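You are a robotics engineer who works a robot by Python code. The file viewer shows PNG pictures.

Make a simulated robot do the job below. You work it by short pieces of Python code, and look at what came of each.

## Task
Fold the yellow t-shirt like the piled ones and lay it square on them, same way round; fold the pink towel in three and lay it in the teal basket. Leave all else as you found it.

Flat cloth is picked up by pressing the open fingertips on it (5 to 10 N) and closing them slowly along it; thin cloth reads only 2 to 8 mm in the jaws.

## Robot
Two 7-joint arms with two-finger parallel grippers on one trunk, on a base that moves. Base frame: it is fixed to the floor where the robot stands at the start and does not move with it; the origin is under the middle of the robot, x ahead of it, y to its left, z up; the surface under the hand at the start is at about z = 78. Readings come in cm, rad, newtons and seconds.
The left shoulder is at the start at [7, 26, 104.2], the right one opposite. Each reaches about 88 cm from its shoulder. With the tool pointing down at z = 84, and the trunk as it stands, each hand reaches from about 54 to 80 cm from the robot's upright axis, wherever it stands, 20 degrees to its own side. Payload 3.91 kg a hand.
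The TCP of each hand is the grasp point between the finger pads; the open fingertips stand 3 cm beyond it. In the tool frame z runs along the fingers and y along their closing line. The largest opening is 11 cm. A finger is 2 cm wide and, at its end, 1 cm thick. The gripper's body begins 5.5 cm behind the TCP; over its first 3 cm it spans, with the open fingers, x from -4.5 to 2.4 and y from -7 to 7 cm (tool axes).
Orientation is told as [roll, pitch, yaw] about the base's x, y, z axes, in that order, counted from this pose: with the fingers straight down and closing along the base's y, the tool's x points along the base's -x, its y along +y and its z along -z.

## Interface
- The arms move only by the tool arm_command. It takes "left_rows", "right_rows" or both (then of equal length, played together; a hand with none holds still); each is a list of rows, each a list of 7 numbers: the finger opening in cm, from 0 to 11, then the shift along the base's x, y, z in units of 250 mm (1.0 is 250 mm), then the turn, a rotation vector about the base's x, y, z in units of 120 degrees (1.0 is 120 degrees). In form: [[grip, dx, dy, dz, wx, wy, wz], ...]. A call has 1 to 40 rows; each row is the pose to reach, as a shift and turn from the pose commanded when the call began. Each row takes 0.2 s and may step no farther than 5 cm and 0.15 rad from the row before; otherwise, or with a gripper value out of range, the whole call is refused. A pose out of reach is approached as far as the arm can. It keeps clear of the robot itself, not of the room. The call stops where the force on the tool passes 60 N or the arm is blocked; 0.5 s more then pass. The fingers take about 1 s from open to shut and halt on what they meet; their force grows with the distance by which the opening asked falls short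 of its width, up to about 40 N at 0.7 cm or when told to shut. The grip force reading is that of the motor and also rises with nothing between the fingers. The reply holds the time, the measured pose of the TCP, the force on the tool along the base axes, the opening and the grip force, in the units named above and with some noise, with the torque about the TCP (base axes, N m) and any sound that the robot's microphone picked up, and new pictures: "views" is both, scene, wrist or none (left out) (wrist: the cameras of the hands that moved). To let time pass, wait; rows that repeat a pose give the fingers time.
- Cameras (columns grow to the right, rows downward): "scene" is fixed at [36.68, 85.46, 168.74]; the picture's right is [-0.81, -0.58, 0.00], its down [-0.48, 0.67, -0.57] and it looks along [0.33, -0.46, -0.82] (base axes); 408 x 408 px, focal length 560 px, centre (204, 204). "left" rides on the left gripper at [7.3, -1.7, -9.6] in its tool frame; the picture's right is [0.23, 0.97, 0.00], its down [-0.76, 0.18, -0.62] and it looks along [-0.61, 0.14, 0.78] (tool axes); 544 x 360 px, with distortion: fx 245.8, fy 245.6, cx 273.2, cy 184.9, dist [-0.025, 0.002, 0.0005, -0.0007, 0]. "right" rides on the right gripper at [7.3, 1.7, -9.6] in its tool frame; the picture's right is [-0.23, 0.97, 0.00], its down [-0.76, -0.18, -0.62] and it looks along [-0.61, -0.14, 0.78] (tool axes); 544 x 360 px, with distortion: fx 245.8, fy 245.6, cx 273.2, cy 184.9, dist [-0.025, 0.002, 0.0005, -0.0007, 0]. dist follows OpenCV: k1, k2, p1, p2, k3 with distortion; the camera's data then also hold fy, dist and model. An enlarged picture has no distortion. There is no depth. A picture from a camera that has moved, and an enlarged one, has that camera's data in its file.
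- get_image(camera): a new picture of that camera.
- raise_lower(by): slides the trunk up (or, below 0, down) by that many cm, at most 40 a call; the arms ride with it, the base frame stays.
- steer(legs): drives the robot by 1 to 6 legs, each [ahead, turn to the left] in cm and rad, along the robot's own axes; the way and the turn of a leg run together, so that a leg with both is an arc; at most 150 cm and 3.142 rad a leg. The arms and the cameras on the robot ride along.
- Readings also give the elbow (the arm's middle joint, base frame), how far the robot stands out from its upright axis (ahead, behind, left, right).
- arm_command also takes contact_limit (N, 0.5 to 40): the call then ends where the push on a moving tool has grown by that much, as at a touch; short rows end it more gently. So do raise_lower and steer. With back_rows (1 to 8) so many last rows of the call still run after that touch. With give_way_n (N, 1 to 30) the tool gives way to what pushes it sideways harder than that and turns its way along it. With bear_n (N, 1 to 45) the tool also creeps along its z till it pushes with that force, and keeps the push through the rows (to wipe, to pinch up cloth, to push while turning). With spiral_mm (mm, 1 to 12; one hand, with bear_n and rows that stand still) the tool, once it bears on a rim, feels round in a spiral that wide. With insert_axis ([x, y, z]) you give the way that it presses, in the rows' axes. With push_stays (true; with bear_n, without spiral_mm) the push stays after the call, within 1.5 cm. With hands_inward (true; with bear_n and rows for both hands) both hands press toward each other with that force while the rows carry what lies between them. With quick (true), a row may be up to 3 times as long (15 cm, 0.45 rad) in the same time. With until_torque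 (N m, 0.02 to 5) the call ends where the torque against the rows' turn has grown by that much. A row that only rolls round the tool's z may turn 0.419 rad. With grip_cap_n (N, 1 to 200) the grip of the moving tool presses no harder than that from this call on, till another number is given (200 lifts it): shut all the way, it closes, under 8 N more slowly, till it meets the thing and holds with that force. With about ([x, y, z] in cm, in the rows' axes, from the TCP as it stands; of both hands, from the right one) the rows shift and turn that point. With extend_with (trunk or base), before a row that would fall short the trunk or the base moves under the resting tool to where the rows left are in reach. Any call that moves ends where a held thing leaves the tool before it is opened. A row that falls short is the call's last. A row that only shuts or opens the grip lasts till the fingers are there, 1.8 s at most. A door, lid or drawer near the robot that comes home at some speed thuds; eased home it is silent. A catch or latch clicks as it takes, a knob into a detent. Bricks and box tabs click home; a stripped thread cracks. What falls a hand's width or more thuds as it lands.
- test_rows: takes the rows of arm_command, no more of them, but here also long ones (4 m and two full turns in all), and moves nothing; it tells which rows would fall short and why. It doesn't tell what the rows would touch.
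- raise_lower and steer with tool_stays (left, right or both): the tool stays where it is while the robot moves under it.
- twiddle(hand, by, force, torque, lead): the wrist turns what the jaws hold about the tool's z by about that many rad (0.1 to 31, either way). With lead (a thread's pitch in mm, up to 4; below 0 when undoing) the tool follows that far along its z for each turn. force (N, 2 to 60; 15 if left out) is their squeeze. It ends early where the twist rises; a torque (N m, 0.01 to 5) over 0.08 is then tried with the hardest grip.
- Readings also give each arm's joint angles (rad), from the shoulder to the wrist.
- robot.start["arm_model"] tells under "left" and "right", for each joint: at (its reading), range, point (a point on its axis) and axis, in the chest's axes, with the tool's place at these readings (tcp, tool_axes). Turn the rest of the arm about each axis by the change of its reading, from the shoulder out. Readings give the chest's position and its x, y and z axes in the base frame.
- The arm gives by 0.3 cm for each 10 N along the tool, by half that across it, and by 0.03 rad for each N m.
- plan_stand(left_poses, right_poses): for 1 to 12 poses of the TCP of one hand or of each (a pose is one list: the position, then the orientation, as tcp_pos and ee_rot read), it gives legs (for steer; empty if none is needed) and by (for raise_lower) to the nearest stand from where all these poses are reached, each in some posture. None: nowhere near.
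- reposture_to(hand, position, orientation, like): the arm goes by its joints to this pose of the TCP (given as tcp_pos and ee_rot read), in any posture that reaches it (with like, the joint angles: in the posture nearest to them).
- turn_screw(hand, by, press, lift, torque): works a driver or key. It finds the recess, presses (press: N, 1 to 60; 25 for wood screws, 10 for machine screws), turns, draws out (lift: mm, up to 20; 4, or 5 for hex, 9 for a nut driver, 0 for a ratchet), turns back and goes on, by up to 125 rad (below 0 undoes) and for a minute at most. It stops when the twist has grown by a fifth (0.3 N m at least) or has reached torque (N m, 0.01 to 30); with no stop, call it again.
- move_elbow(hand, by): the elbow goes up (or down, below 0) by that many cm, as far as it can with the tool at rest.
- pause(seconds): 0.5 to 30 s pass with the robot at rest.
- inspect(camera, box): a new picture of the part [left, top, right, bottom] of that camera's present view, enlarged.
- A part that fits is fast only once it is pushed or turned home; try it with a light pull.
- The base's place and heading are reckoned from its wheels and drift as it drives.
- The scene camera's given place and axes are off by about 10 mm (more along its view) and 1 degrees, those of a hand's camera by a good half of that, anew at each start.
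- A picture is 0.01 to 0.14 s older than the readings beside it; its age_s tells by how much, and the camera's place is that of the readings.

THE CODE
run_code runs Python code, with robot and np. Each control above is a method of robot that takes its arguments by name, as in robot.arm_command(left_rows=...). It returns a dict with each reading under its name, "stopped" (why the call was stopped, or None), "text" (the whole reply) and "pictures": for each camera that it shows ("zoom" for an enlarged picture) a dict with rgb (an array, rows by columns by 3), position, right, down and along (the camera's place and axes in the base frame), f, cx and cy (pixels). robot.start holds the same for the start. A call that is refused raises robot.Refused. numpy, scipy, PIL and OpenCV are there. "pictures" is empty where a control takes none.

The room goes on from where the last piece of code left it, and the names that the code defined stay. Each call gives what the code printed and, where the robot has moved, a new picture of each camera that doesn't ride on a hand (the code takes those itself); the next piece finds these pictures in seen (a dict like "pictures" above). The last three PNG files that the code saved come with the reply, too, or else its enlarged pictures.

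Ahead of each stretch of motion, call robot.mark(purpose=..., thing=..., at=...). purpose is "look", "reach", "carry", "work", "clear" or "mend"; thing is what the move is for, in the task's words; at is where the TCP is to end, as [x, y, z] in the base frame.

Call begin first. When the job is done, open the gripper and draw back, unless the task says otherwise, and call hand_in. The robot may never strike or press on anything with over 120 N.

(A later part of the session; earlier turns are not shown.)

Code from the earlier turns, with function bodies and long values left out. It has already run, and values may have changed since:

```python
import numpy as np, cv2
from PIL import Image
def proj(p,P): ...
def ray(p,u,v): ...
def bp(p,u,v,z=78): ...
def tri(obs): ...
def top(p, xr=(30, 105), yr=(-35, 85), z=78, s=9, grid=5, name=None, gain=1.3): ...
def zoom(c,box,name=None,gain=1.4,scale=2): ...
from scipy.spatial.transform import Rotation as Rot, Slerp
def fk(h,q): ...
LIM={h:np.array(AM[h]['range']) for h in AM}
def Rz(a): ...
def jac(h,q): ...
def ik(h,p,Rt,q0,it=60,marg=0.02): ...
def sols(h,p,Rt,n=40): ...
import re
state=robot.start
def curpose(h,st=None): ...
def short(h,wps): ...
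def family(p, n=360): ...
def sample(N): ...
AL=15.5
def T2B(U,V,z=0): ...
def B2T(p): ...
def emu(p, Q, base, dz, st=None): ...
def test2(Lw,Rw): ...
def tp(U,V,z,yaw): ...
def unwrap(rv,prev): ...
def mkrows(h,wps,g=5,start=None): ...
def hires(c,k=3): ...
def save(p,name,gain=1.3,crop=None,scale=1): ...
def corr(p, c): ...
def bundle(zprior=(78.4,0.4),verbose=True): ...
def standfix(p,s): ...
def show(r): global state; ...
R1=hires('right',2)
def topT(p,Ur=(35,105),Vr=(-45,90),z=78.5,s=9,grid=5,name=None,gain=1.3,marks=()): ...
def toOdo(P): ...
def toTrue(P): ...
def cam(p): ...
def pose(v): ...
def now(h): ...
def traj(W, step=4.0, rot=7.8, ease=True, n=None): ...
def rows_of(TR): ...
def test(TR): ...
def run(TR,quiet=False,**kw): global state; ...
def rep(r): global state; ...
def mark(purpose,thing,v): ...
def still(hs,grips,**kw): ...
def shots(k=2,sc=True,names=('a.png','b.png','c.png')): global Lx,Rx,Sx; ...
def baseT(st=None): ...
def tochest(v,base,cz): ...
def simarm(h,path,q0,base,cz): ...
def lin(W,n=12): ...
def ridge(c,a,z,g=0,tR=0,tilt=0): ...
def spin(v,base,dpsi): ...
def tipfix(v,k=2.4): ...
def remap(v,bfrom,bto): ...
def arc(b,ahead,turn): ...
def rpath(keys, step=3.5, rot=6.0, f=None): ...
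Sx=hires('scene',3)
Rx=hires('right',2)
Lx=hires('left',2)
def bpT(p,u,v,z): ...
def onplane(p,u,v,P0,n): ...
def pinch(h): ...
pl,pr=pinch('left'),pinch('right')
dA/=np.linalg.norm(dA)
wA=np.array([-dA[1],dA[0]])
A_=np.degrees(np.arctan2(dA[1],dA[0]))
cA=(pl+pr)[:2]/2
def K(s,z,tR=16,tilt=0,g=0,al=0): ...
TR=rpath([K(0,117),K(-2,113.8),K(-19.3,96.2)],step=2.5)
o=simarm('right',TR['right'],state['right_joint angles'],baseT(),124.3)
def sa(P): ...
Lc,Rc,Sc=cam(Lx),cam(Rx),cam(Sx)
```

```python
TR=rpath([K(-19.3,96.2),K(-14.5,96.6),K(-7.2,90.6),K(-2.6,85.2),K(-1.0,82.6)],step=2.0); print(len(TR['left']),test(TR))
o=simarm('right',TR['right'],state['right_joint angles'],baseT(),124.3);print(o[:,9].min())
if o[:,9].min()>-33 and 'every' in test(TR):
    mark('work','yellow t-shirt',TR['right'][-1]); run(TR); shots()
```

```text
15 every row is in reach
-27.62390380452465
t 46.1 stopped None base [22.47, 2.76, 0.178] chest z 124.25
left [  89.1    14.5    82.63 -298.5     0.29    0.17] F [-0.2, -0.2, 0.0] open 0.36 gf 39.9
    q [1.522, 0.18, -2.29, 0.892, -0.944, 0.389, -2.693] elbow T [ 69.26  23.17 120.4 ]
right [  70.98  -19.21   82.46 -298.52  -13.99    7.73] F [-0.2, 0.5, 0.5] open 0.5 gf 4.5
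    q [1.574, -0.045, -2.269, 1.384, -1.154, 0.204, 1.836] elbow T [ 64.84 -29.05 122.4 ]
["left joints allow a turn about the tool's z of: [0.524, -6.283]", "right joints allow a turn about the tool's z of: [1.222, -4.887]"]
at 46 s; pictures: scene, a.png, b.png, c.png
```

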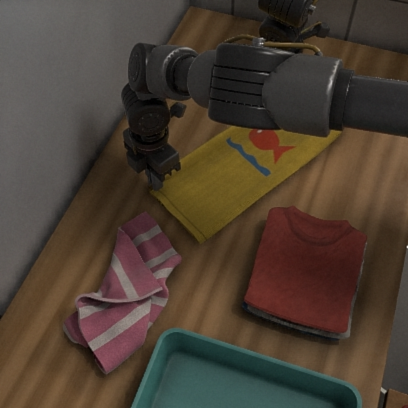

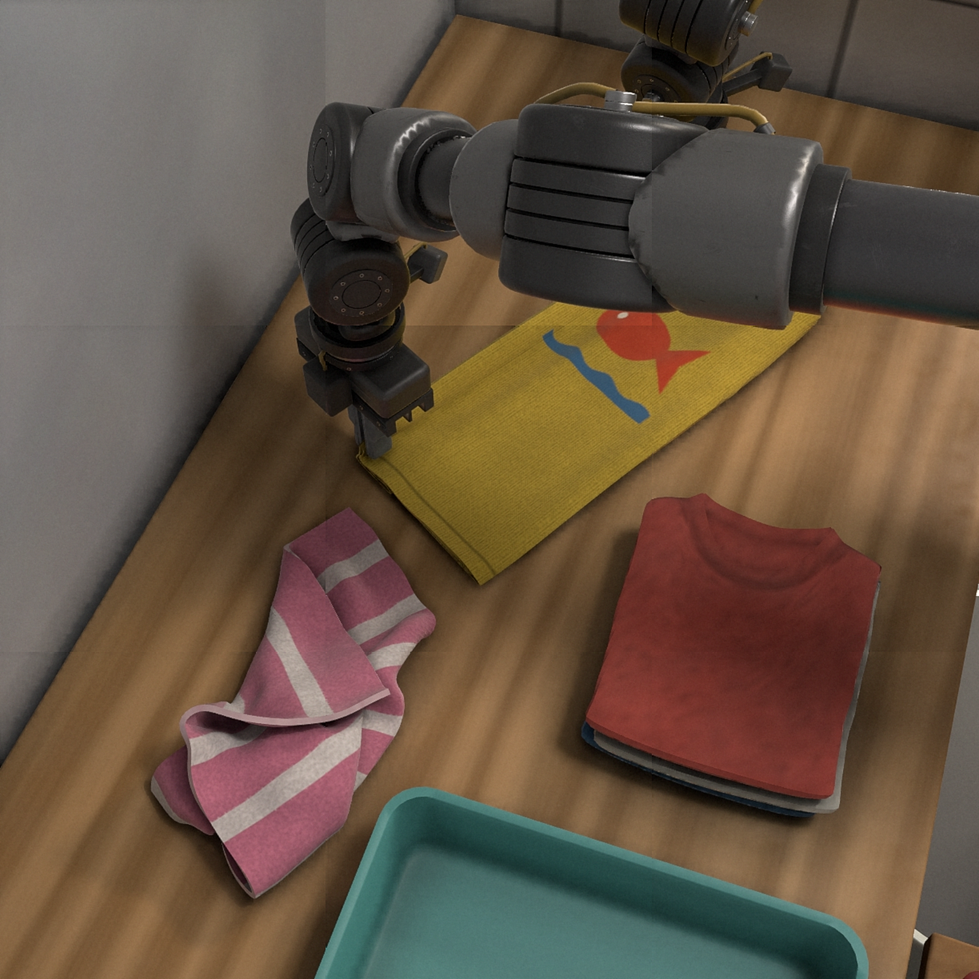

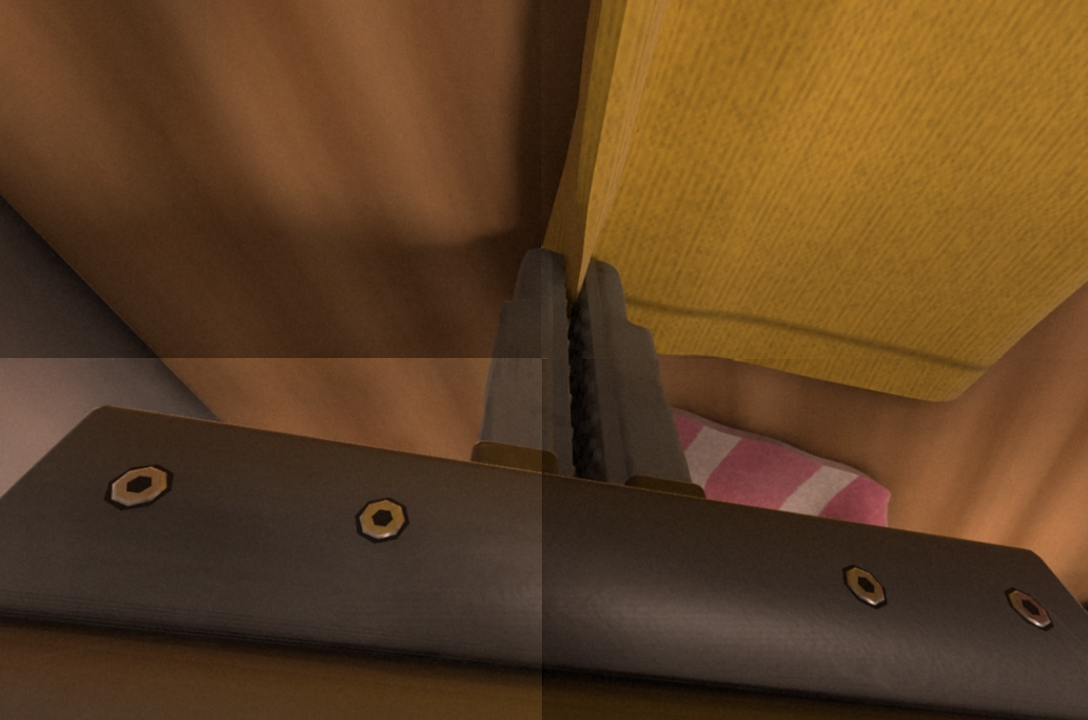

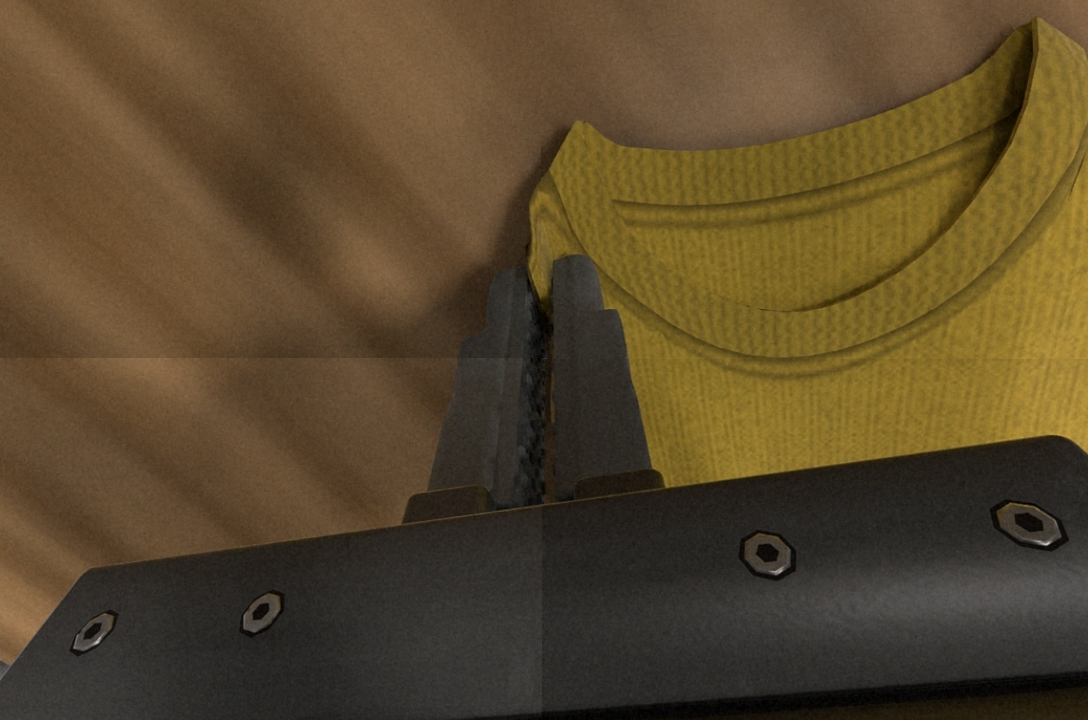

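```python
def topS(p,sr=(-24,6),ar=(-27,29),z=79,s=18,grid=2,gain=1.4,marks=()):
    # up = +w, left = -d
    q=dict(p); Rm=Rz(-AL-(A_+90)); o=T2B(*cA)
    q['position']=Rm@(p['position']-o)
    for k in('right','down','along'): q[k]=Rm@p[k]
    return top(q,sr,(-ar[1],-ar[0]),z,s,grid,None,gain)
Image.fromarray(np.vstack([topS(cam(Sx)),topS(cam(Lx))])).save('a.png')
Image.fromarray(topS(cam(Rx))).save('b.png')
zoom('scene',[135,170,215,250],'z.png',gain=1.7);
```

```text
at 46 s; pictures: a.png, b.png, z.png
```

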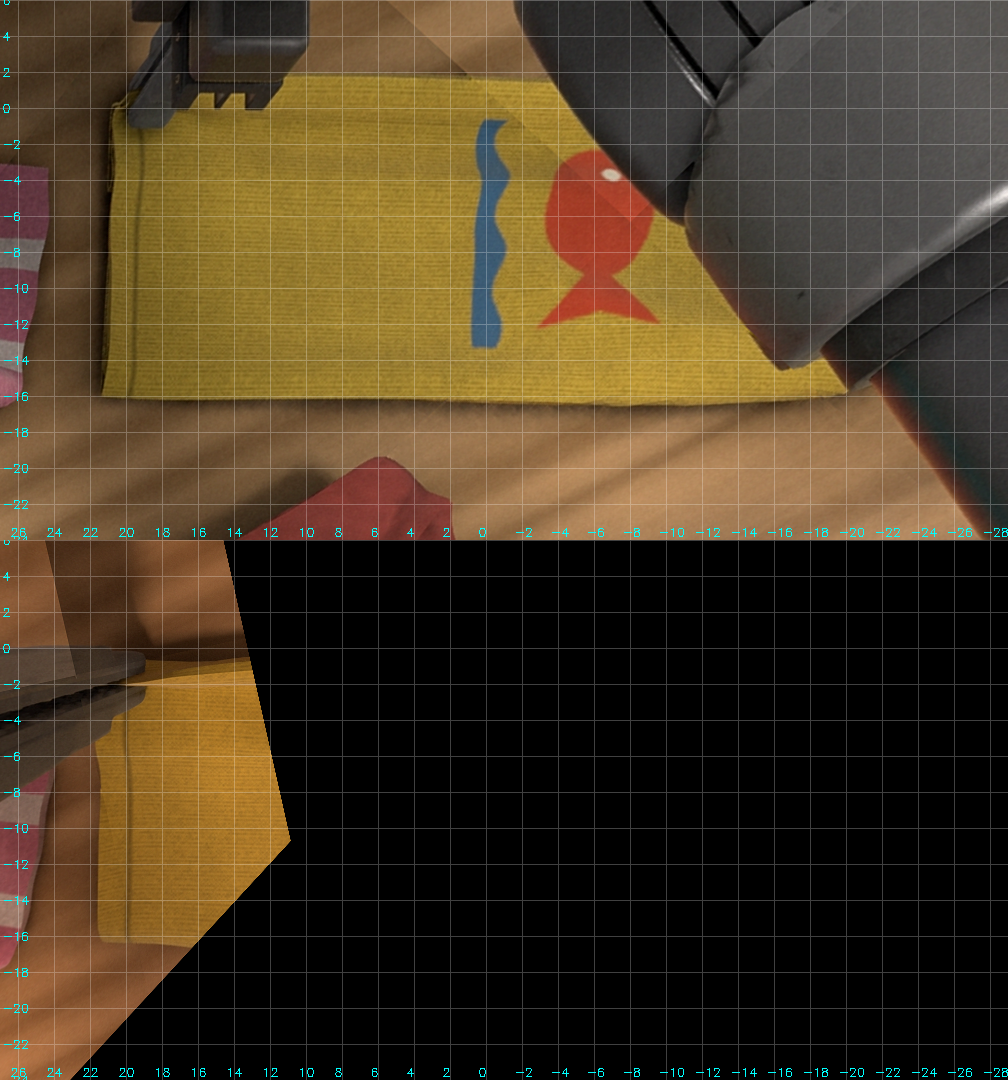

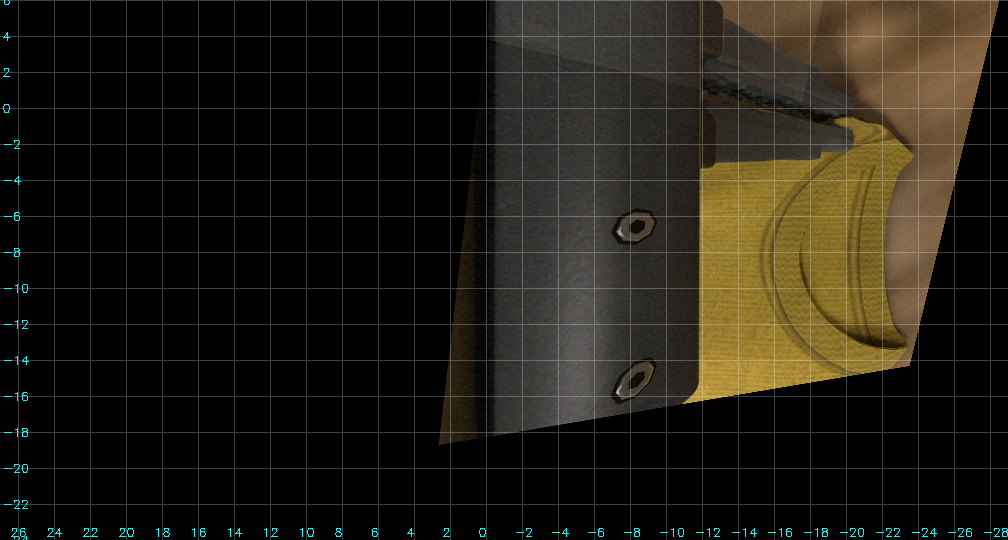

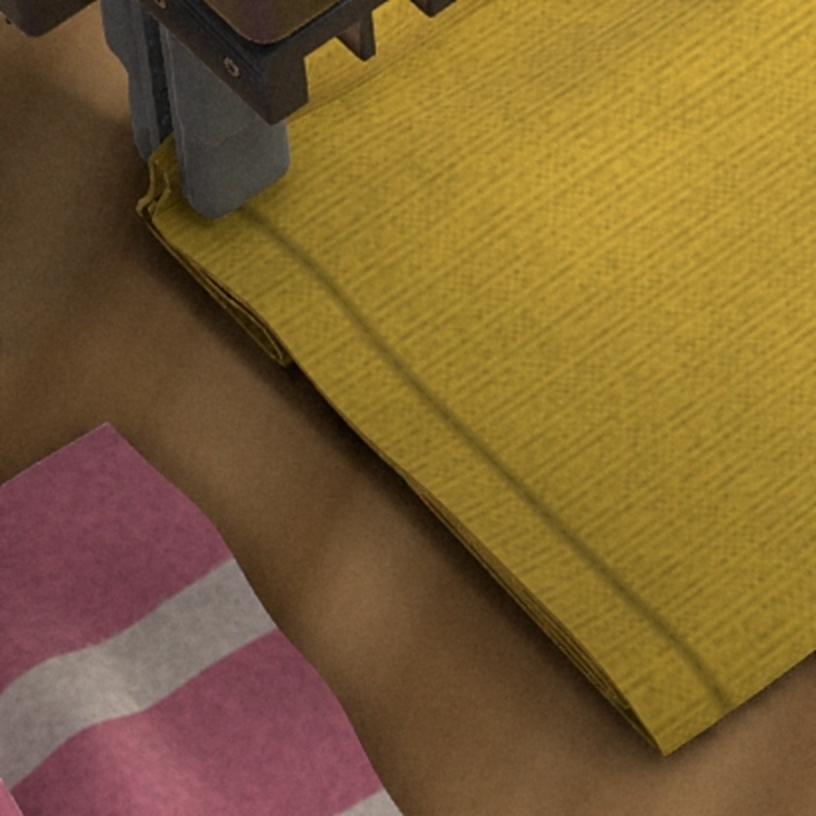

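```python
def rk(k): 
    p=ridge(k[:2],k[2],k[3],k[6],k[4],k[5]); return {h:tipfix(p[h]) for h in p}
def rows_keys(ks): 
    P=[rk(k) for k in ks]; return {h:np.array([p[h] for p in P]) for h in('left','right')}
REL=rows_keys([K(-1,82.6,g=1.6),K(-0.6,82.6,g=2.4),K(0,82.7,g=3),K(0.5,83.2,g=3),K(0.6,85,g=3),K(0.4,87.5,g=3)])
print(test(REL))
def SP(s,al): return cA+s*wA+al*dA
yL=A_+90; yR=A_-90
W={'left':[[*SP(-3,-16),93,-270,0,0,4],[*SP(-12,-8),95,-130,0,0,6],[*SP(-14.5,0.6),89,yL,0,0,6]],
   'right':[[*SP(0,16),93,-280,-8,4,4],[*SP(0,8),94,-230,0,0,6],[*SP(-0.9,0.6),89,yR,0,0,6]]}
TR=traj(W); 
for h in TR: TR[h]=np.vstack([TR[h],TR[h][-1]-[0,0,7.5,0,0,0,0],TR[h][-1]+[0,0,10,0,0,0,0],TR[h][-1]+[0,0,22,0,0,0,0]])
print(len(TR['left']),test(TR))
```

```text
every row is in reach
40 left hand would fall short: row 38 (row 38: the arm would meet the other arm; short by 1.4 cm and 0.0 rad; another posture of the arm reaches the last pose; with extend_with the robot looks for a place from which the rows are in reach)
at 46 s; pictures: scene
```

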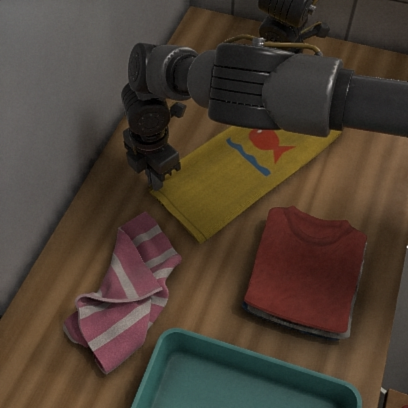

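```python
mark('clear','yellow t-shirt',REL['right'][-1])
run(REL); shots()
```

```text
t 47.9 stopped None base [22.47, 2.76, 0.178] chest z 124.25
left [  90.23   13.87   87.56 -298.39   -0.1     0.05] F [-0.1, 0.3, -0.2] open 2.99 gf 0.1
    q [1.609, 0.178, -2.283, 0.915, -0.997, 0.44, -2.691] elbow T [ 69.53  23.   123.7 ]
right [  72.21  -19.97   87.46 -298.65  -14.4     7.23] F [-0.1, 0.3, -0.3] open 2.95 gf 0.1
    q [1.669, -0.012, -2.22, 1.436, -1.213, 0.25, 1.826] elbow T [ 64.81 -30.29 126.1 ]
["left joints allow a turn about the tool's z of: [0.524, -6.109]", "right joints allow a turn about the tool's z of: [1.222, -4.887]"]
at 48 s; pictures: scene, a.png, b.png, c.png
```

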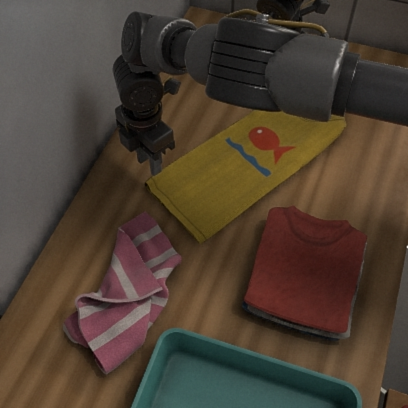

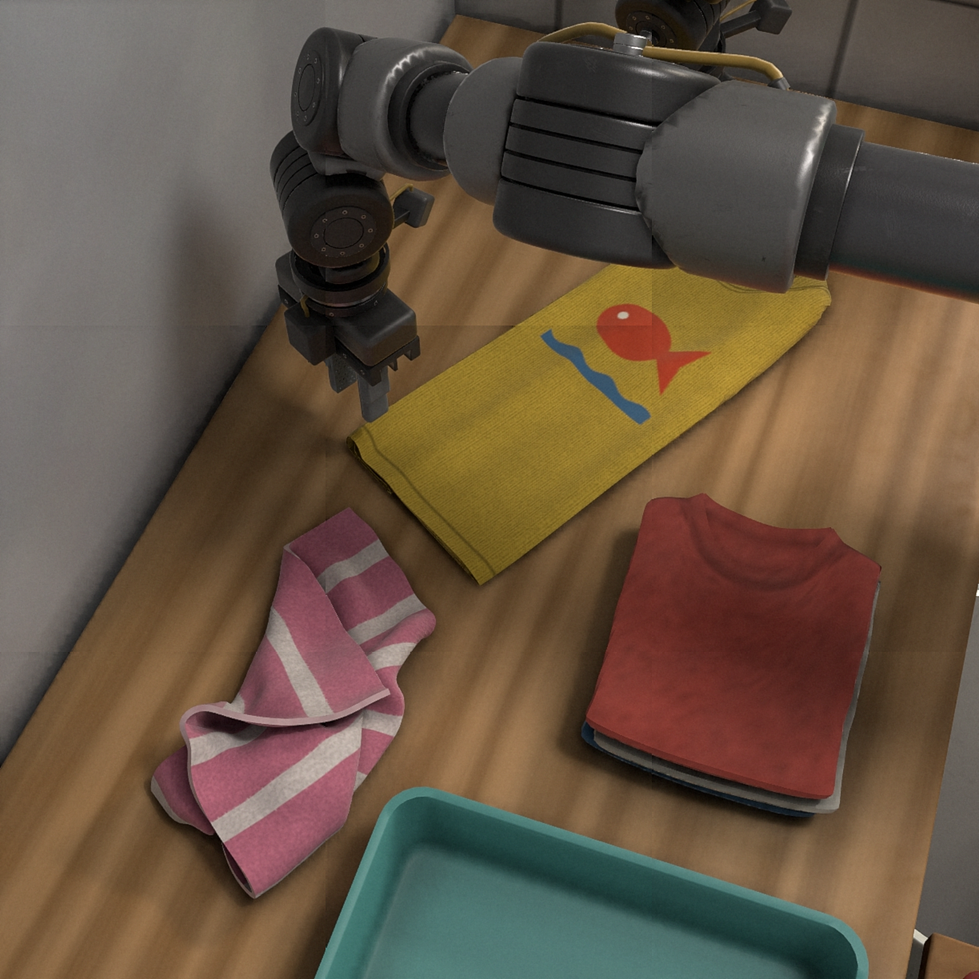

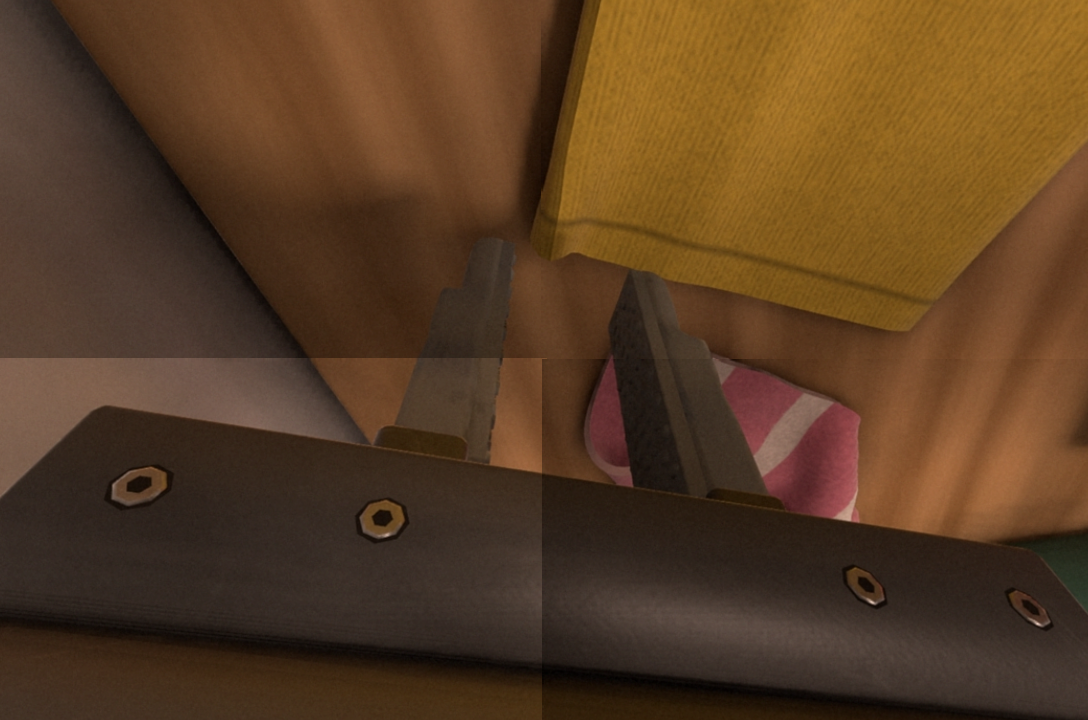

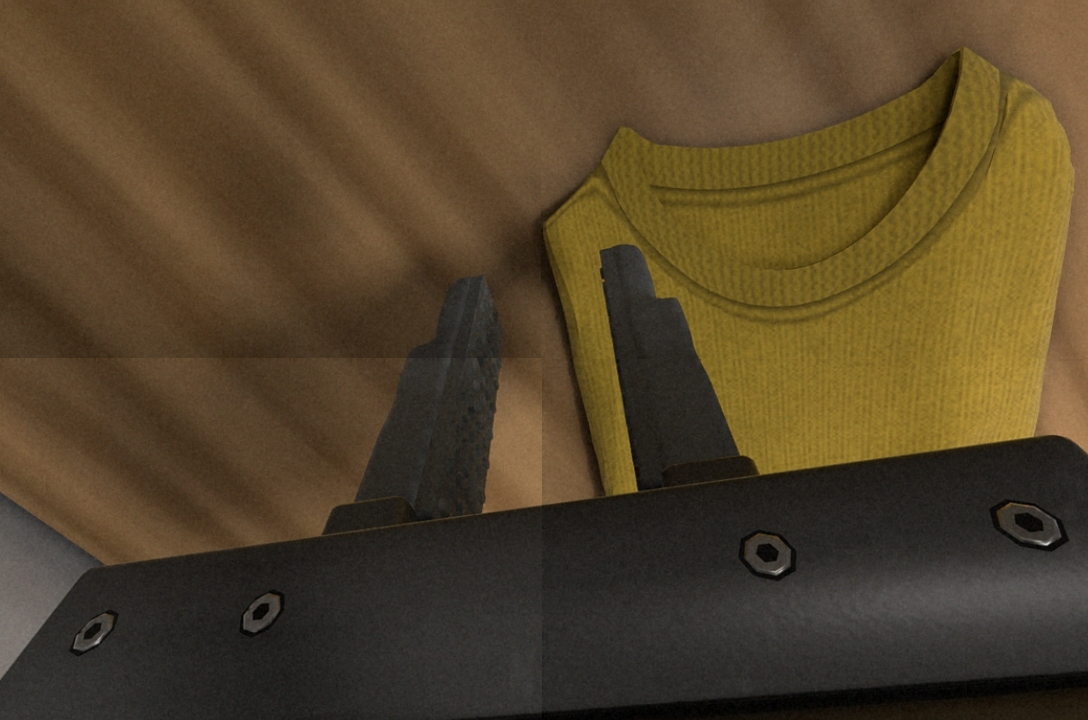

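```python
S3,L3,R3=Sx,Lx,Rx
a=topS(cam(Sx),z=79.2);b=topS(cam(Lx),z=79.0);c=topS(cam(Rx),z=79.2)
b[:,b.shape[1]//2:]=c[:,b.shape[1]//2:]
Image.fromarray(np.vstack([a,b])).save('a.png')
Image.fromarray(np.vstack([topT(cam(S3),Ur=(42,72),Vr=(5,40),z=83.2,s=16,grid=2),topT(cam(R1),Ur=(42,72),Vr=(5,40),z=83.2,s=16,grid=2)])).save('b.png')
```

```text
at 48 s; pictures: a.png, b.png
```

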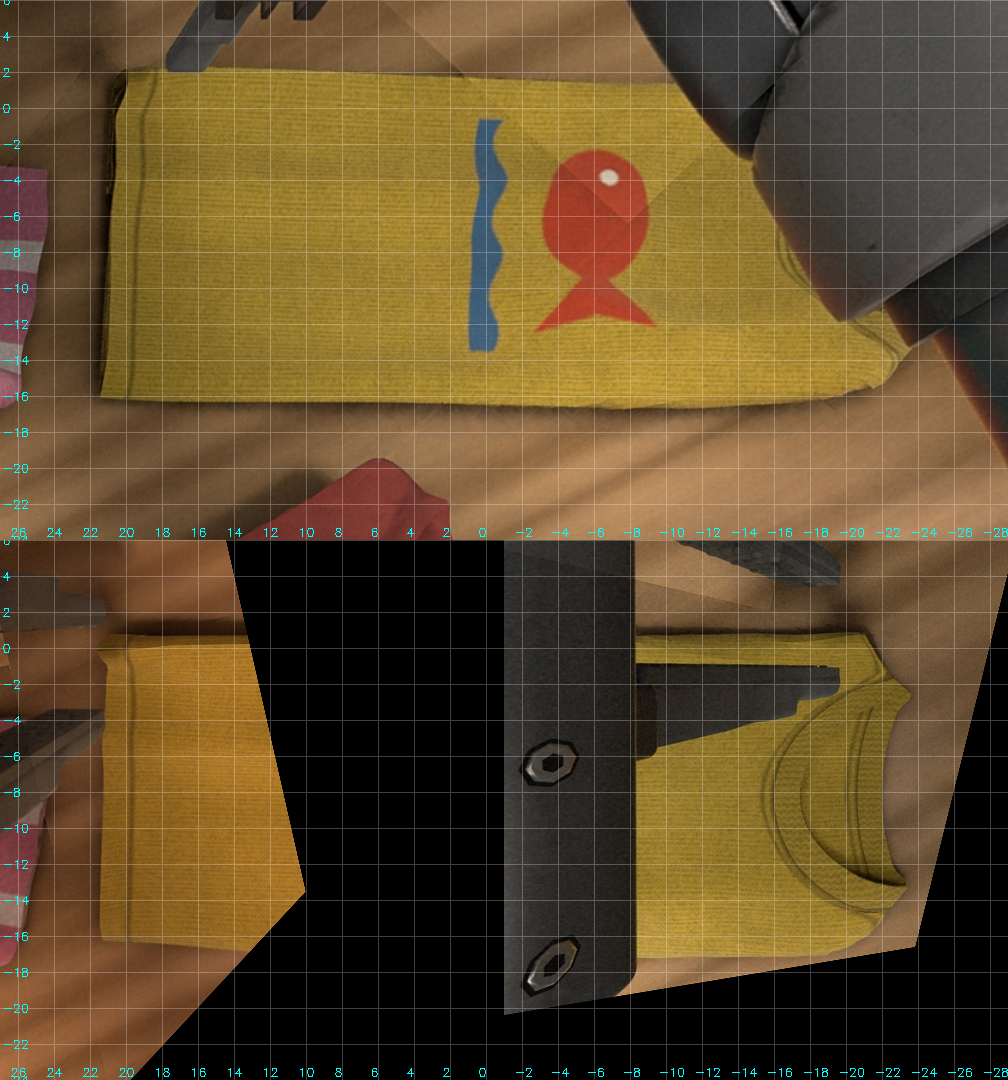

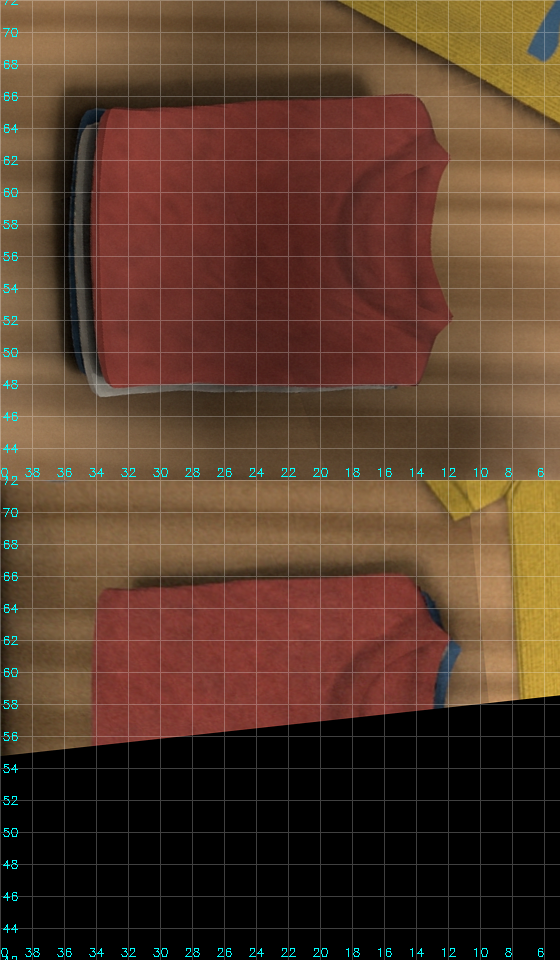

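```python
HB=6.9; LEAN=[6,2]
def fB(c,b,z,g=0,cl=0,tilt=0):
    e=np.array([np.cos(np.radians(b)),np.sin(np.radians(b))]); n=np.array([-e[1],e[0]]); c=np.array(c,float)
    # rotation about n by + leans the wrist toward +e ; about e by - leans it toward +n
    return {'left':[*(c-HB*e),z,b,*((-LEAN[0]-cl)*n-tilt*e),g],'right':[*(c+HB*e),z,b-180,*((LEAN[1]-cl)*n-tilt*e),g]}
def PB(*a,**k):
    p=fB(*a,**k); return {h:tipfix(p[h]) for h in p}
def testseq(seq):
    # seq: list of (dict of poses, planned base or None, dz)
    Bn=baseT(); TR={h:[] for h in('left','right')}
    for P,b,dz in seq:
        for h in TR:
            v=np.array(P[h],float)
            if b is not None: v=remap(v,np.array(b,float),Bn)
            v[2]-=dz; TR[h].append(v)
    t=test({h:np.array(TR[h]) for h in TR})
    return re.sub(r'\(1 is at the shoulder\)|; with extend_with[^)]*|; another posture[^;)]*','',t)
cB=SP(-8.0,0.6); bB=A_+90; B=baseT()
for psi1 in (None,8):
  for LEAN in ([6,0],[8,3]):
    b1=None if psi1 is None else (B[0],B[1],psi1)
    seq=[({'left':[*SP(-3,-16),93,-270,0,0,4],'right':[*SP(0,16),93,-280,-8,4,4]},None,0),
         ({'left':[*SP(-12,-8),95,-130,0,0,6],'right':[*SP(0,8),94,-230,0,0,6]},b1,0)]
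    seq+=[(PB(cB,bB,z),b1,0) for z in(89,81.5,95,110)]
    print(psi1,LEAN,'grasp:',testseq(seq))
    for b2 in ((B[0],B[1],38),(B[0],B[1],45),(B[0]-3,B[1],42)):
      for tilt in (0,20):
        s2=seq+[(PB((57.2,10),1.5,110),b2,0),(PB((56.9,21),1.5,97,tilt=tilt/2),b2,0),(PB((56.6,31.6),1.5,88.2,tilt=tilt),b2,0)]
        print('   ',np.round(b2),tilt,testseq(s2))
```

```text
None [6, 0] grasp: every row is in reach
    [22. -3. 38.] 0 left hand would fall short: row 7, 8 (row 7: joint 5, 7 at its end ; short by 21.2 cm and 0.227 rad)
    [22. -3. 38.] 20 left hand would fall short: row 7, 8 (row 7: joint 5, 7 at its end ; short by 21.2 cm and 0.227 rad)
right hand would fall short: row 9 (row 9: joint 2, 5 at its end ; short by 3.1 cm and 0.035 rad; no clear posture reaches the last pose from here; it does with the base 10.0 cm ahead and 0.0 to the left; it does with the tool turned by [0.227, -0.122, 0.0] rad about the base axes)
    [22. -3. 45.] 0 left hand would fall short: row 7, 8 (row 7: joint 5, 7 at its end ; short by 24.4 cm and 0.332 rad)
    [22. -3. 45.] 20 left hand would fall short: row 7, 8 (row 7: joint 5, 7 at its end ; short by 24.4 cm and 0.332 rad)
    [19. -3. 42.] 0 left hand would fall short: row 7, 8 (row 7: joint 5, 7 at its end ; short by 22.9 cm and 0.279 rad)
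    [19. -3. 42.] 20 left hand would fall short: row 7, 8 (row 7: joint 5, 7 at its end ; short by 22.9 cm and 0.279 rad)
right hand would fall short: row 9 (row 9: joint 2, 3 at its end ; short by 0.8 cm and 0.017 rad)
None [8, 3] grasp: every row is in reach
    [22. -3. 38.] 0 left hand would fall short: row 7, 8 (row 7: joint 5, 7 at its end ; short by 21.9 cm and 0.227 rad)
    [22. -3. 38.] 20 left hand would fall short: row 7, 8 (row 7: joint 5, 7 at its end ; short by 21.9 cm and 0.227 rad)
right hand would fall short: row 9 (row 9: joint 2 at its end ; short by 3.1 cm and 0.035 rad; no clear posture reaches the last pose from here; it does with the base 10.0 cm ahead and 0.0 to the left; it does with the tool turned by [0.227, -0.122, -0.017] rad about the base axes)
    [22. -3. 45.] 0 left hand would fall short: row 7, 8 (row 7: joint 5, 7 at its end ; short by 25.1 cm and 0.349 rad)
    [22. -3. 45.] 20 left hand would fall short: row 7, 8 (row 7: joint 5, 7 at its end ; short by 25.1 cm and 0.349 rad)
    [19. -3. 42.] 0 left hand would fall short: row 7, 8 (row 7: joint 5, 7 at its end ; short by 24.2 cm and 0.297 rad)
    [19. -3. 42.] 20 left hand would fall short: row 7, 8 (row 7: joint 5, 7 at its end ; short by 24.2 cm and 0.297 rad)
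right hand would fall short: row 9 (row 9: joint 2, 3 at its end ; short by 1.0 cm and 0.017 rad)
8 [6, 0] grasp: every row is in reach
    [22. -3. 38.] 0 left hand would fall short: row 7, 8 (row 7: joint 5, 7 at its end ; short by 9.4 cm and 0.0 rad)
    [22. -3. 38.] 20 left hand would fall short: row 7, 8 (row 7: joint 5, 7 at its end ; short by 9.4 cm and 0.0 rad)
right hand would fall short: row 9 (row 9: joint 2, 5 at its end ; short by 3.1 cm and 0.035 rad; no clear posture reaches the last pose from here; it does with the base 10.0 cm ahead and 0.0 to the left; it does with the tool turned by [0.227, -0.122, 0.0] rad about the base axes)
    [22. -3. 45.] 0 left hand would fall short: row 7, 8 (row 7: joint 5, 7 at its end ; short by 8.9 cm and 0.052 rad)
    [22. -3. 45.] 20 left hand would fall short: row 7, 8 (row 7: joint 5, 7 at its end ; short by 8.9 cm and 0.052 rad)
    [19. -3. 42.] 0 left hand would fall short: row 7, 8 (row 7: joint 5, 7 at its end ; short by 5.7 cm and 0.017 rad)
    [19. -3. 42.] 20 left hand would fall short: row 7, 8 (row 7: joint 5, 7 at its end ; short by 5.7 cm and 0.017 rad)
right hand would fall short: row 9 (row 9: joint 2, 3 at its end ; short by 0.8 cm and 0.017 rad)
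8 [8, 3] grasp: every row is in reach
    [22. -3. 38.] 0 left hand would fall short: row 7, 8 (row 7: joint 5, 7 at its end ; short by 10.1 cm and 0.0 rad)
    [22. -3. 38.] 20 left hand would fall short: row 7, 8 (row 7: joint 5, 7 at its end ; short by 10.1 cm and 0.0 rad)
right hand would fall short: row 9 (row 9: joint 2 at its end ; short by 3.1 cm and 0.035 rad; no clear posture reaches the last pose from here; it does with the base 10.0 cm ahead and 0.0 to the left; it does with the tool turned by [0.227, -0.122, -0.017] rad about the base axes)
    [22. -3. 45.] 0 left hand would fall short: row 7, 8 (row 7: joint 5, 7 at its end ; short by 9.9 cm and 0.07 rad)
    [22. -3. 45.] 20 left hand would fall short: row 7, 8 (row 7: joint 5, 7 at its end ; short by 9.9 cm and 0.07 rad)
    [19. -3. 42.] 0 left hand would fall short: row 7, 8 (row 7: joint 5, 7 at its end ; short by 7.5 cm and 0.035 rad)
    [19. -3. 42.] 20 left hand would fall short: row 7, 8 (row 7: joint 5, 7 at its end ; short by 7.5 cm and 0.035 rad)
right hand would fall short: row 9 (row 9: joint 2, 3 at its end ; short by 1.0 cm and 0.017 rad)
at 48 s; pictures: scene
```

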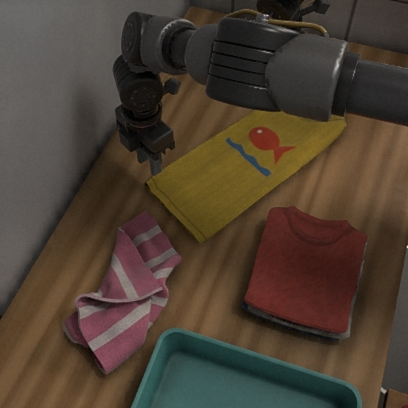

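```python
LEAN=[5,1]
LIM0={h:LIM[h].copy() for h in LIM}
LIM['left']=LIM['left'].copy(); LIM['left'][6]=[-9,9]
B=baseT()
def seqp(h,Ps): return lin([P[h][:6] for P in Ps],5)
app={'left':[now('left')[:6],[*SP(-3,-16),93,-270,0,0],[*SP(-12,-8),95,-130,0,0]],'right':[now('right')[:6],[*SP(0,16),93,-280,-8,4],[*SP(0,8),94,-230,0,0]]}
qq={}
for h in app:
    o=simarm(h,lin(app[h]+[PB(cB,bB,z)[h][:6] for z in(89,81.5,110)],10),state[h+'_joint angles'],B,124.2); qq[h]=o[-1,:7]; print(h,o[[-10,-1]])
res=[]
for U in (12,15,18,22):
  for V in (-3,-6,-9):
    for psi in (30,36,42,48):
      for cz in (124.2,132):
        b=(U,V,psi); Ps=[PB((57.2,10),1.5,110),PB((56.9,21),1.5,97,tilt=5),PB((56.6,31.6),1.5,88.2,tilt=12)]
        out=[]
        for h in('left','right'):
            st=remap(PB(cB,bB,110)[h],B,np.array(b,float)); st[2]+=cz-124.2
            o=simarm(h,lin([st[:6]]+[P[h][:6] for P in Ps],5),qq[h],b,cz); out.append(o)
        res.append((max(out[0][:,7].max(),out[1][:,7].max()),out[0][3:,6].max(),U,V,psi,cz))
for r_ in sorted([r for r in res if r[0]<0.1],key=lambda r:r[1])[:25]: print(np.round(r_,2))
LIM['left']=LIM0['left']
```

```text
left [[  1.28   0.3   -1.76   1.82  -1.33  -0.41   2.67   0.01  67.47  27.27 113.1 ]
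 [  1.94   0.33  -1.61   2.1   -1.45   0.26   2.96   0.    66.55  28.3  137.52]]
right [[  1.5   -0.38  -2.43   0.8   -0.85   0.5    0.22   0.02  62.11 -16.75 119.3 ]
 [  2.08  -0.29  -2.19   1.07  -1.09   0.8    0.23   0.01  59.77 -19.33 139.82]]
[  0.02   2.81  15.    -6.    48.   124.2 ]
[  0.02   2.85  12.    -3.    42.   124.2 ]
[  0.04   2.87  18.    -9.    48.   124.2 ]
[  0.02   2.92  18.    -6.    48.   124.2 ]
[  0.02   2.93  18.    -6.    48.   132.  ]
[  0.02   2.96  15.    -3.    42.   124.2 ]
[  0.02   3.    22.    -9.    48.   124.2 ]
[  0.02   3.01  18.    -3.    48.   124.2 ]
[  0.01   3.06  22.    -6.    48.   124.2 ]
[  0.02   3.07  22.    -6.    48.   132.  ]
[  0.02   3.07  18.    -3.    42.   124.2 ]
[  0.02   3.08  18.    -3.    42.   132.  ]
[  0.02   3.12  22.    -3.    48.   124.2 ]
[  0.01   3.23  22.    -3.    42.   124.2 ]
[  0.02   3.24  22.    -3.    42.   132.  ]
at 48 s; pictures: none, as the robot has not moved
```

```python
HB=7.05; LEAN=[4,1]; SK=-6
def fB(c,b,z,g=0,cl=0,tilt=0):
    e=np.array([np.cos(np.radians(b)),np.sin(np.radians(b))]); n=np.array([-e[1],e[0]]); c=np.array(c,float)
    return {'left':[*(c-HB*e),z,b+SK,*((-LEAN[0]-cl)*n-tilt*e),g],'right':[*(c+HB*e),z,b-180,*((LEAN[1]-cl)*n-tilt*e),g]}
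cB=SP(-8.0,0.6)
P=PB(cB,bB,88,g=6)
W={'left':[[*SP(-2,-17),91,-265,0,0,4],[*SP(-12,-9),93,-120,0,0,6],P['left']],
   'right':[[*SP(0,16),91,-285,-9,5,4],[*SP(0,7),92,-235,-2,1,6],P['right']]}
TR=traj(W); n=len(TR['left'])
T2={h:np.vstack([TR[h][1::2],TR[h][-1:]]+[PB(cB,bB,z)[h] for z in (81.5,95,111)]) for h in TR}
print(n,test(T2))
B=baseT(); b2=arc(arc(B,-7,0.52),0,0.39); print(b2)
seq=[({h:T2[h][i] for h in T2},None,0) for i in range(len(T2['left']))]
top_=PB(cB,bB,111); top_={h:remap(top_[h],B,arc(B,-7,0.52)) for h in top_}; print(top_,len(seq))
seq+=[(top_,b2,0),(PB((57.2,10),1.5,110),b2,0),(PB((56.9,21),1.5,97,tilt=6),b2,0),(PB((56.6,31.6),1.5,88.2,tilt=15),b2,0)]
print(testseq(seq))
o=simarm('right',TR['right'],state['right_joint angles'],B,124.3);print(o[:,9].min())
```

```text
36 every row is in reach
[15.32 -4.07 46.83]
{'left': array([ 51.04,  23.8 , 110.99,  -4.36,   0.11,  -4.  ,   0.  ]), 'right': array([  65.35,   24.21,  111.  , -178.36,   -0.03,    1.  ,    0.  ])} 22
every row is in reach
-30.696895716776126
at 48 s; pictures: scene
```

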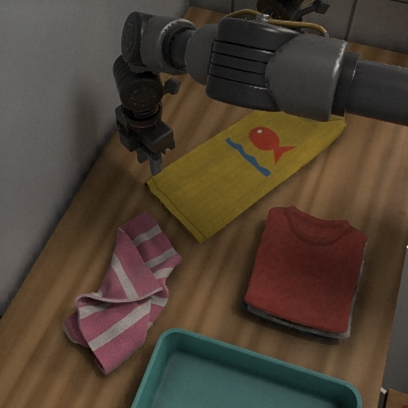

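```python
mark('reach','yellow t-shirt',PB(cB,bB,81.7)['left'])
run(TR); shots()
Image.fromarray(np.vstack([topS(cam(Lx),z=79.0),topS(cam(Rx),z=79.0)])).save('d.png')
```

```text
t 55.6 stopped None base [22.47, 2.76, 0.178] chest z 124.25
left [ 66.98   3.48  87.97 -34.29  -2.18  -3.5 ] F [0.1, 0.2, -0.2] open 6.08 gf 0.1
    q [1.553, 0.274, -1.929, 1.967, -1.216, -0.222, 2.73] elbow T [ 69.24  26.08 122.5 ]
right [  79.59   -3.21   87.94 -208.09    0.46    0.86] F [0.2, 0.2, -0.1] open 6.05 gf 0.1
    q [1.597, -0.314, -2.199, 0.899, -1.058, 0.415, 0.141] elbow T [ 63.31 -18.87 123.3 ]
["left joints allow a turn about the tool's z of: [5.76, -0.175]", "right joints allow a turn about the tool's z of: [3.316, -3.491]"]
at 56 s; pictures: scene, b.png, c.png, d.png
```

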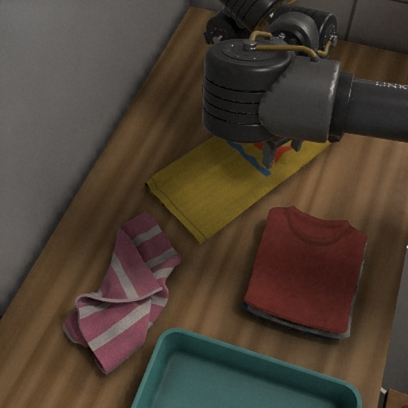

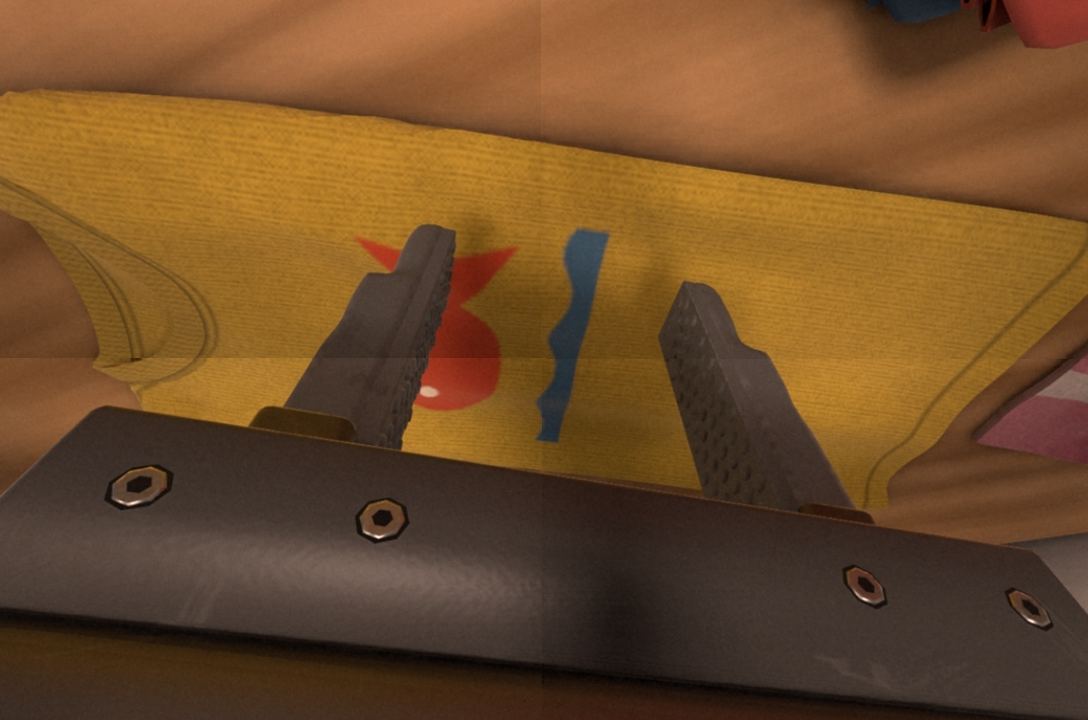

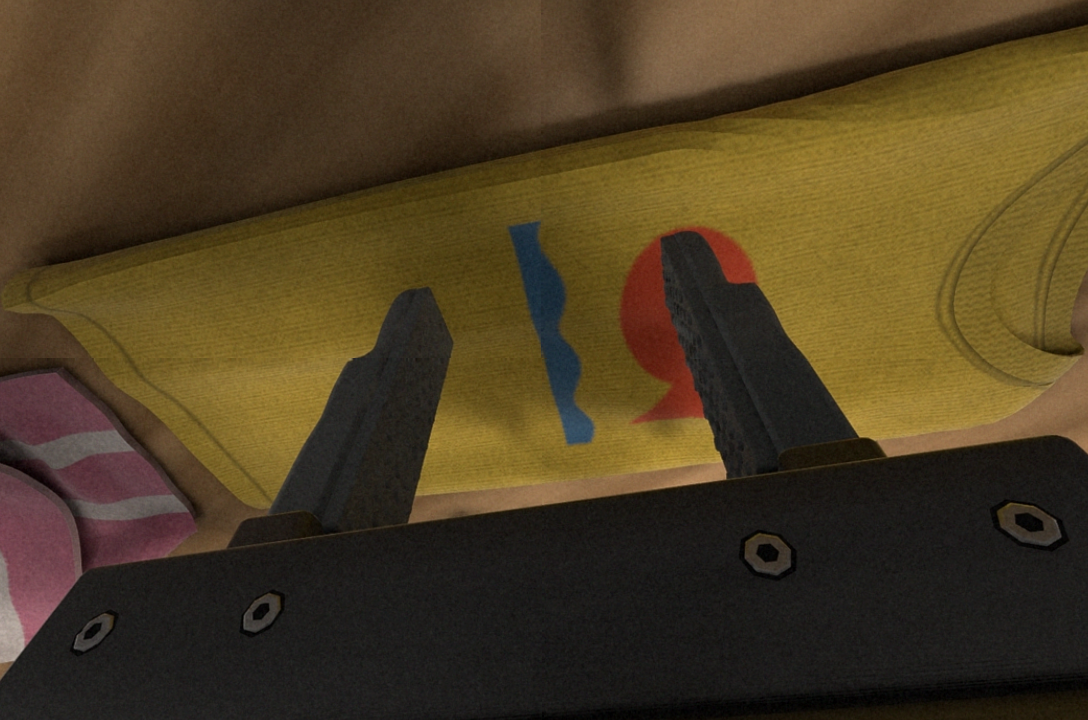

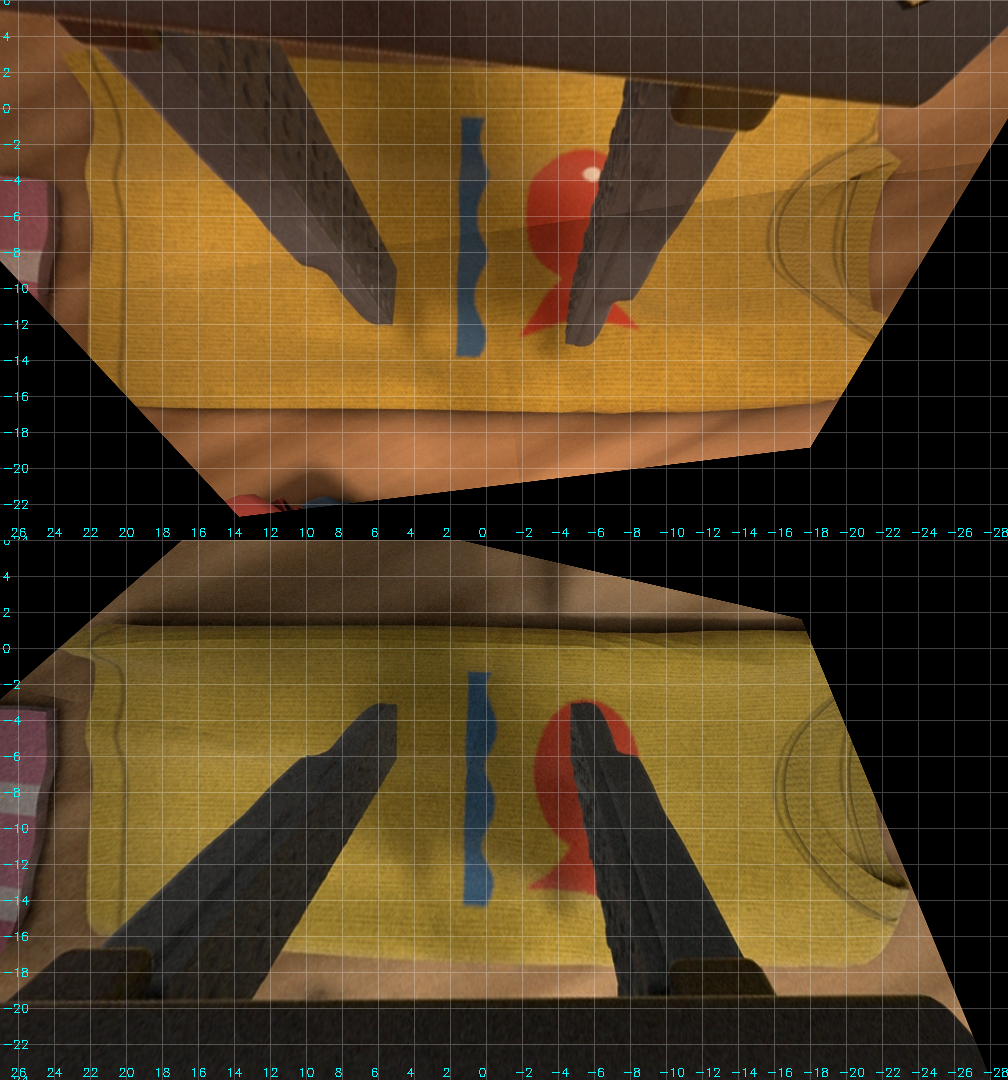

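```python
cB=SP(-7.95,0.3); P=PB(cB,bB,82.4,g=6)
run(traj({h:[P[h]] for h in P},step=2.5))
r=still(['left','right'],[6]*6,bear_n=8)
if min(r['left_force'][2],r['right_force'][2])>4:
    r=still(['left','right'],[5.3,4.6,3.9,3.2,2.5,1.8,1.2,0,0],bear_n=8)
shots()
```

```text
t 57.5 stopped None base [22.47, 2.76, 0.178] chest z 124.28
left [ 67.2    3.83  82.29 -34.28  -1.61  -3.48] F [0.4, 0.3, -0.3] open 5.98 gf 0.1
    q [1.44, 0.264, -1.979, 1.854, -1.15, -0.305, 2.621] elbow T [ 68.87  25.87 118.2 ]
right [  79.74   -3.     82.43 -208.09    0.41    1.01] F [0.2, 0.5, 0.0] open 5.98 gf 0.1
    q [1.445, -0.375, -2.241, 0.681, -1.056, 0.405, 0.03] elbow T [ 62.03 -16.75 118.  ]
["left joints allow a turn about the tool's z of: [5.76, -0.349]", "right joints allow a turn about the tool's z of: [3.316, -0.175]"]
t 59.0 stopped None base [22.47, 2.76, 0.178] chest z 124.29
left [ 67.21   3.81  81.38 -34.28  -1.79  -3.64] F [0.0, 1.1, 7.9] open 5.98 gf 0.0
    q [1.419, 0.264, -1.984, 1.829, -1.136, -0.319, 2.599] elbow T [ 68.75  25.8  117.4 ]
right [  79.73   -2.93   81.46 -208.09    0.49    0.91] F [-1.2, 0.5, 5.0] open 5.94 gf 0.1
    q [1.415, -0.393, -2.272, 0.63, -1.04, 0.424, 0.017] elbow T [ 61.58 -16.11 117.1 ]
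['left_mean force: [0.44, 0.53, 2.46]', 'right_mean force: [-0.3, 0.48, 2.08]', "left joints allow a turn about the tool's z of: [5.76, -0.175]", "right joints allow a turn about the tool's z of: [3.142, 0.0]"]
t 64.1 stopped None base [22.47, 2.76, 0.178] chest z 124.28
left [ 67.21   3.71  81.38 -34.29  -1.96  -3.59] F [-0.6, -1.3, 10.0] open 0.68 gf 21.8
    q [1.415, 0.265, -1.977, 1.826, -1.138, -0.318, 2.594] elbow T [ 68.65  25.83 117.3 ]
right [  79.71   -2.89   81.5  -208.2     0.51    0.96] F [0.2, 1.6, 5.5] open 0.68 gf 26.9
    q [1.414, -0.396, -2.272, 0.621, -1.044, 0.429, 0.014] elbow T [ 61.51 -15.98 117.  ]
['left_mean force: [0.44, 0.15, 7.96]', 'right_mean force: [-0.55, 0.54, 8.12]', "left joints allow a turn about the tool's z of: [5.76, 0.0]", "right joints allow a turn about the tool's z of: [3.142, 0.0]"]
at 64 s; pictures: scene, a.png, b.png, c.png
```

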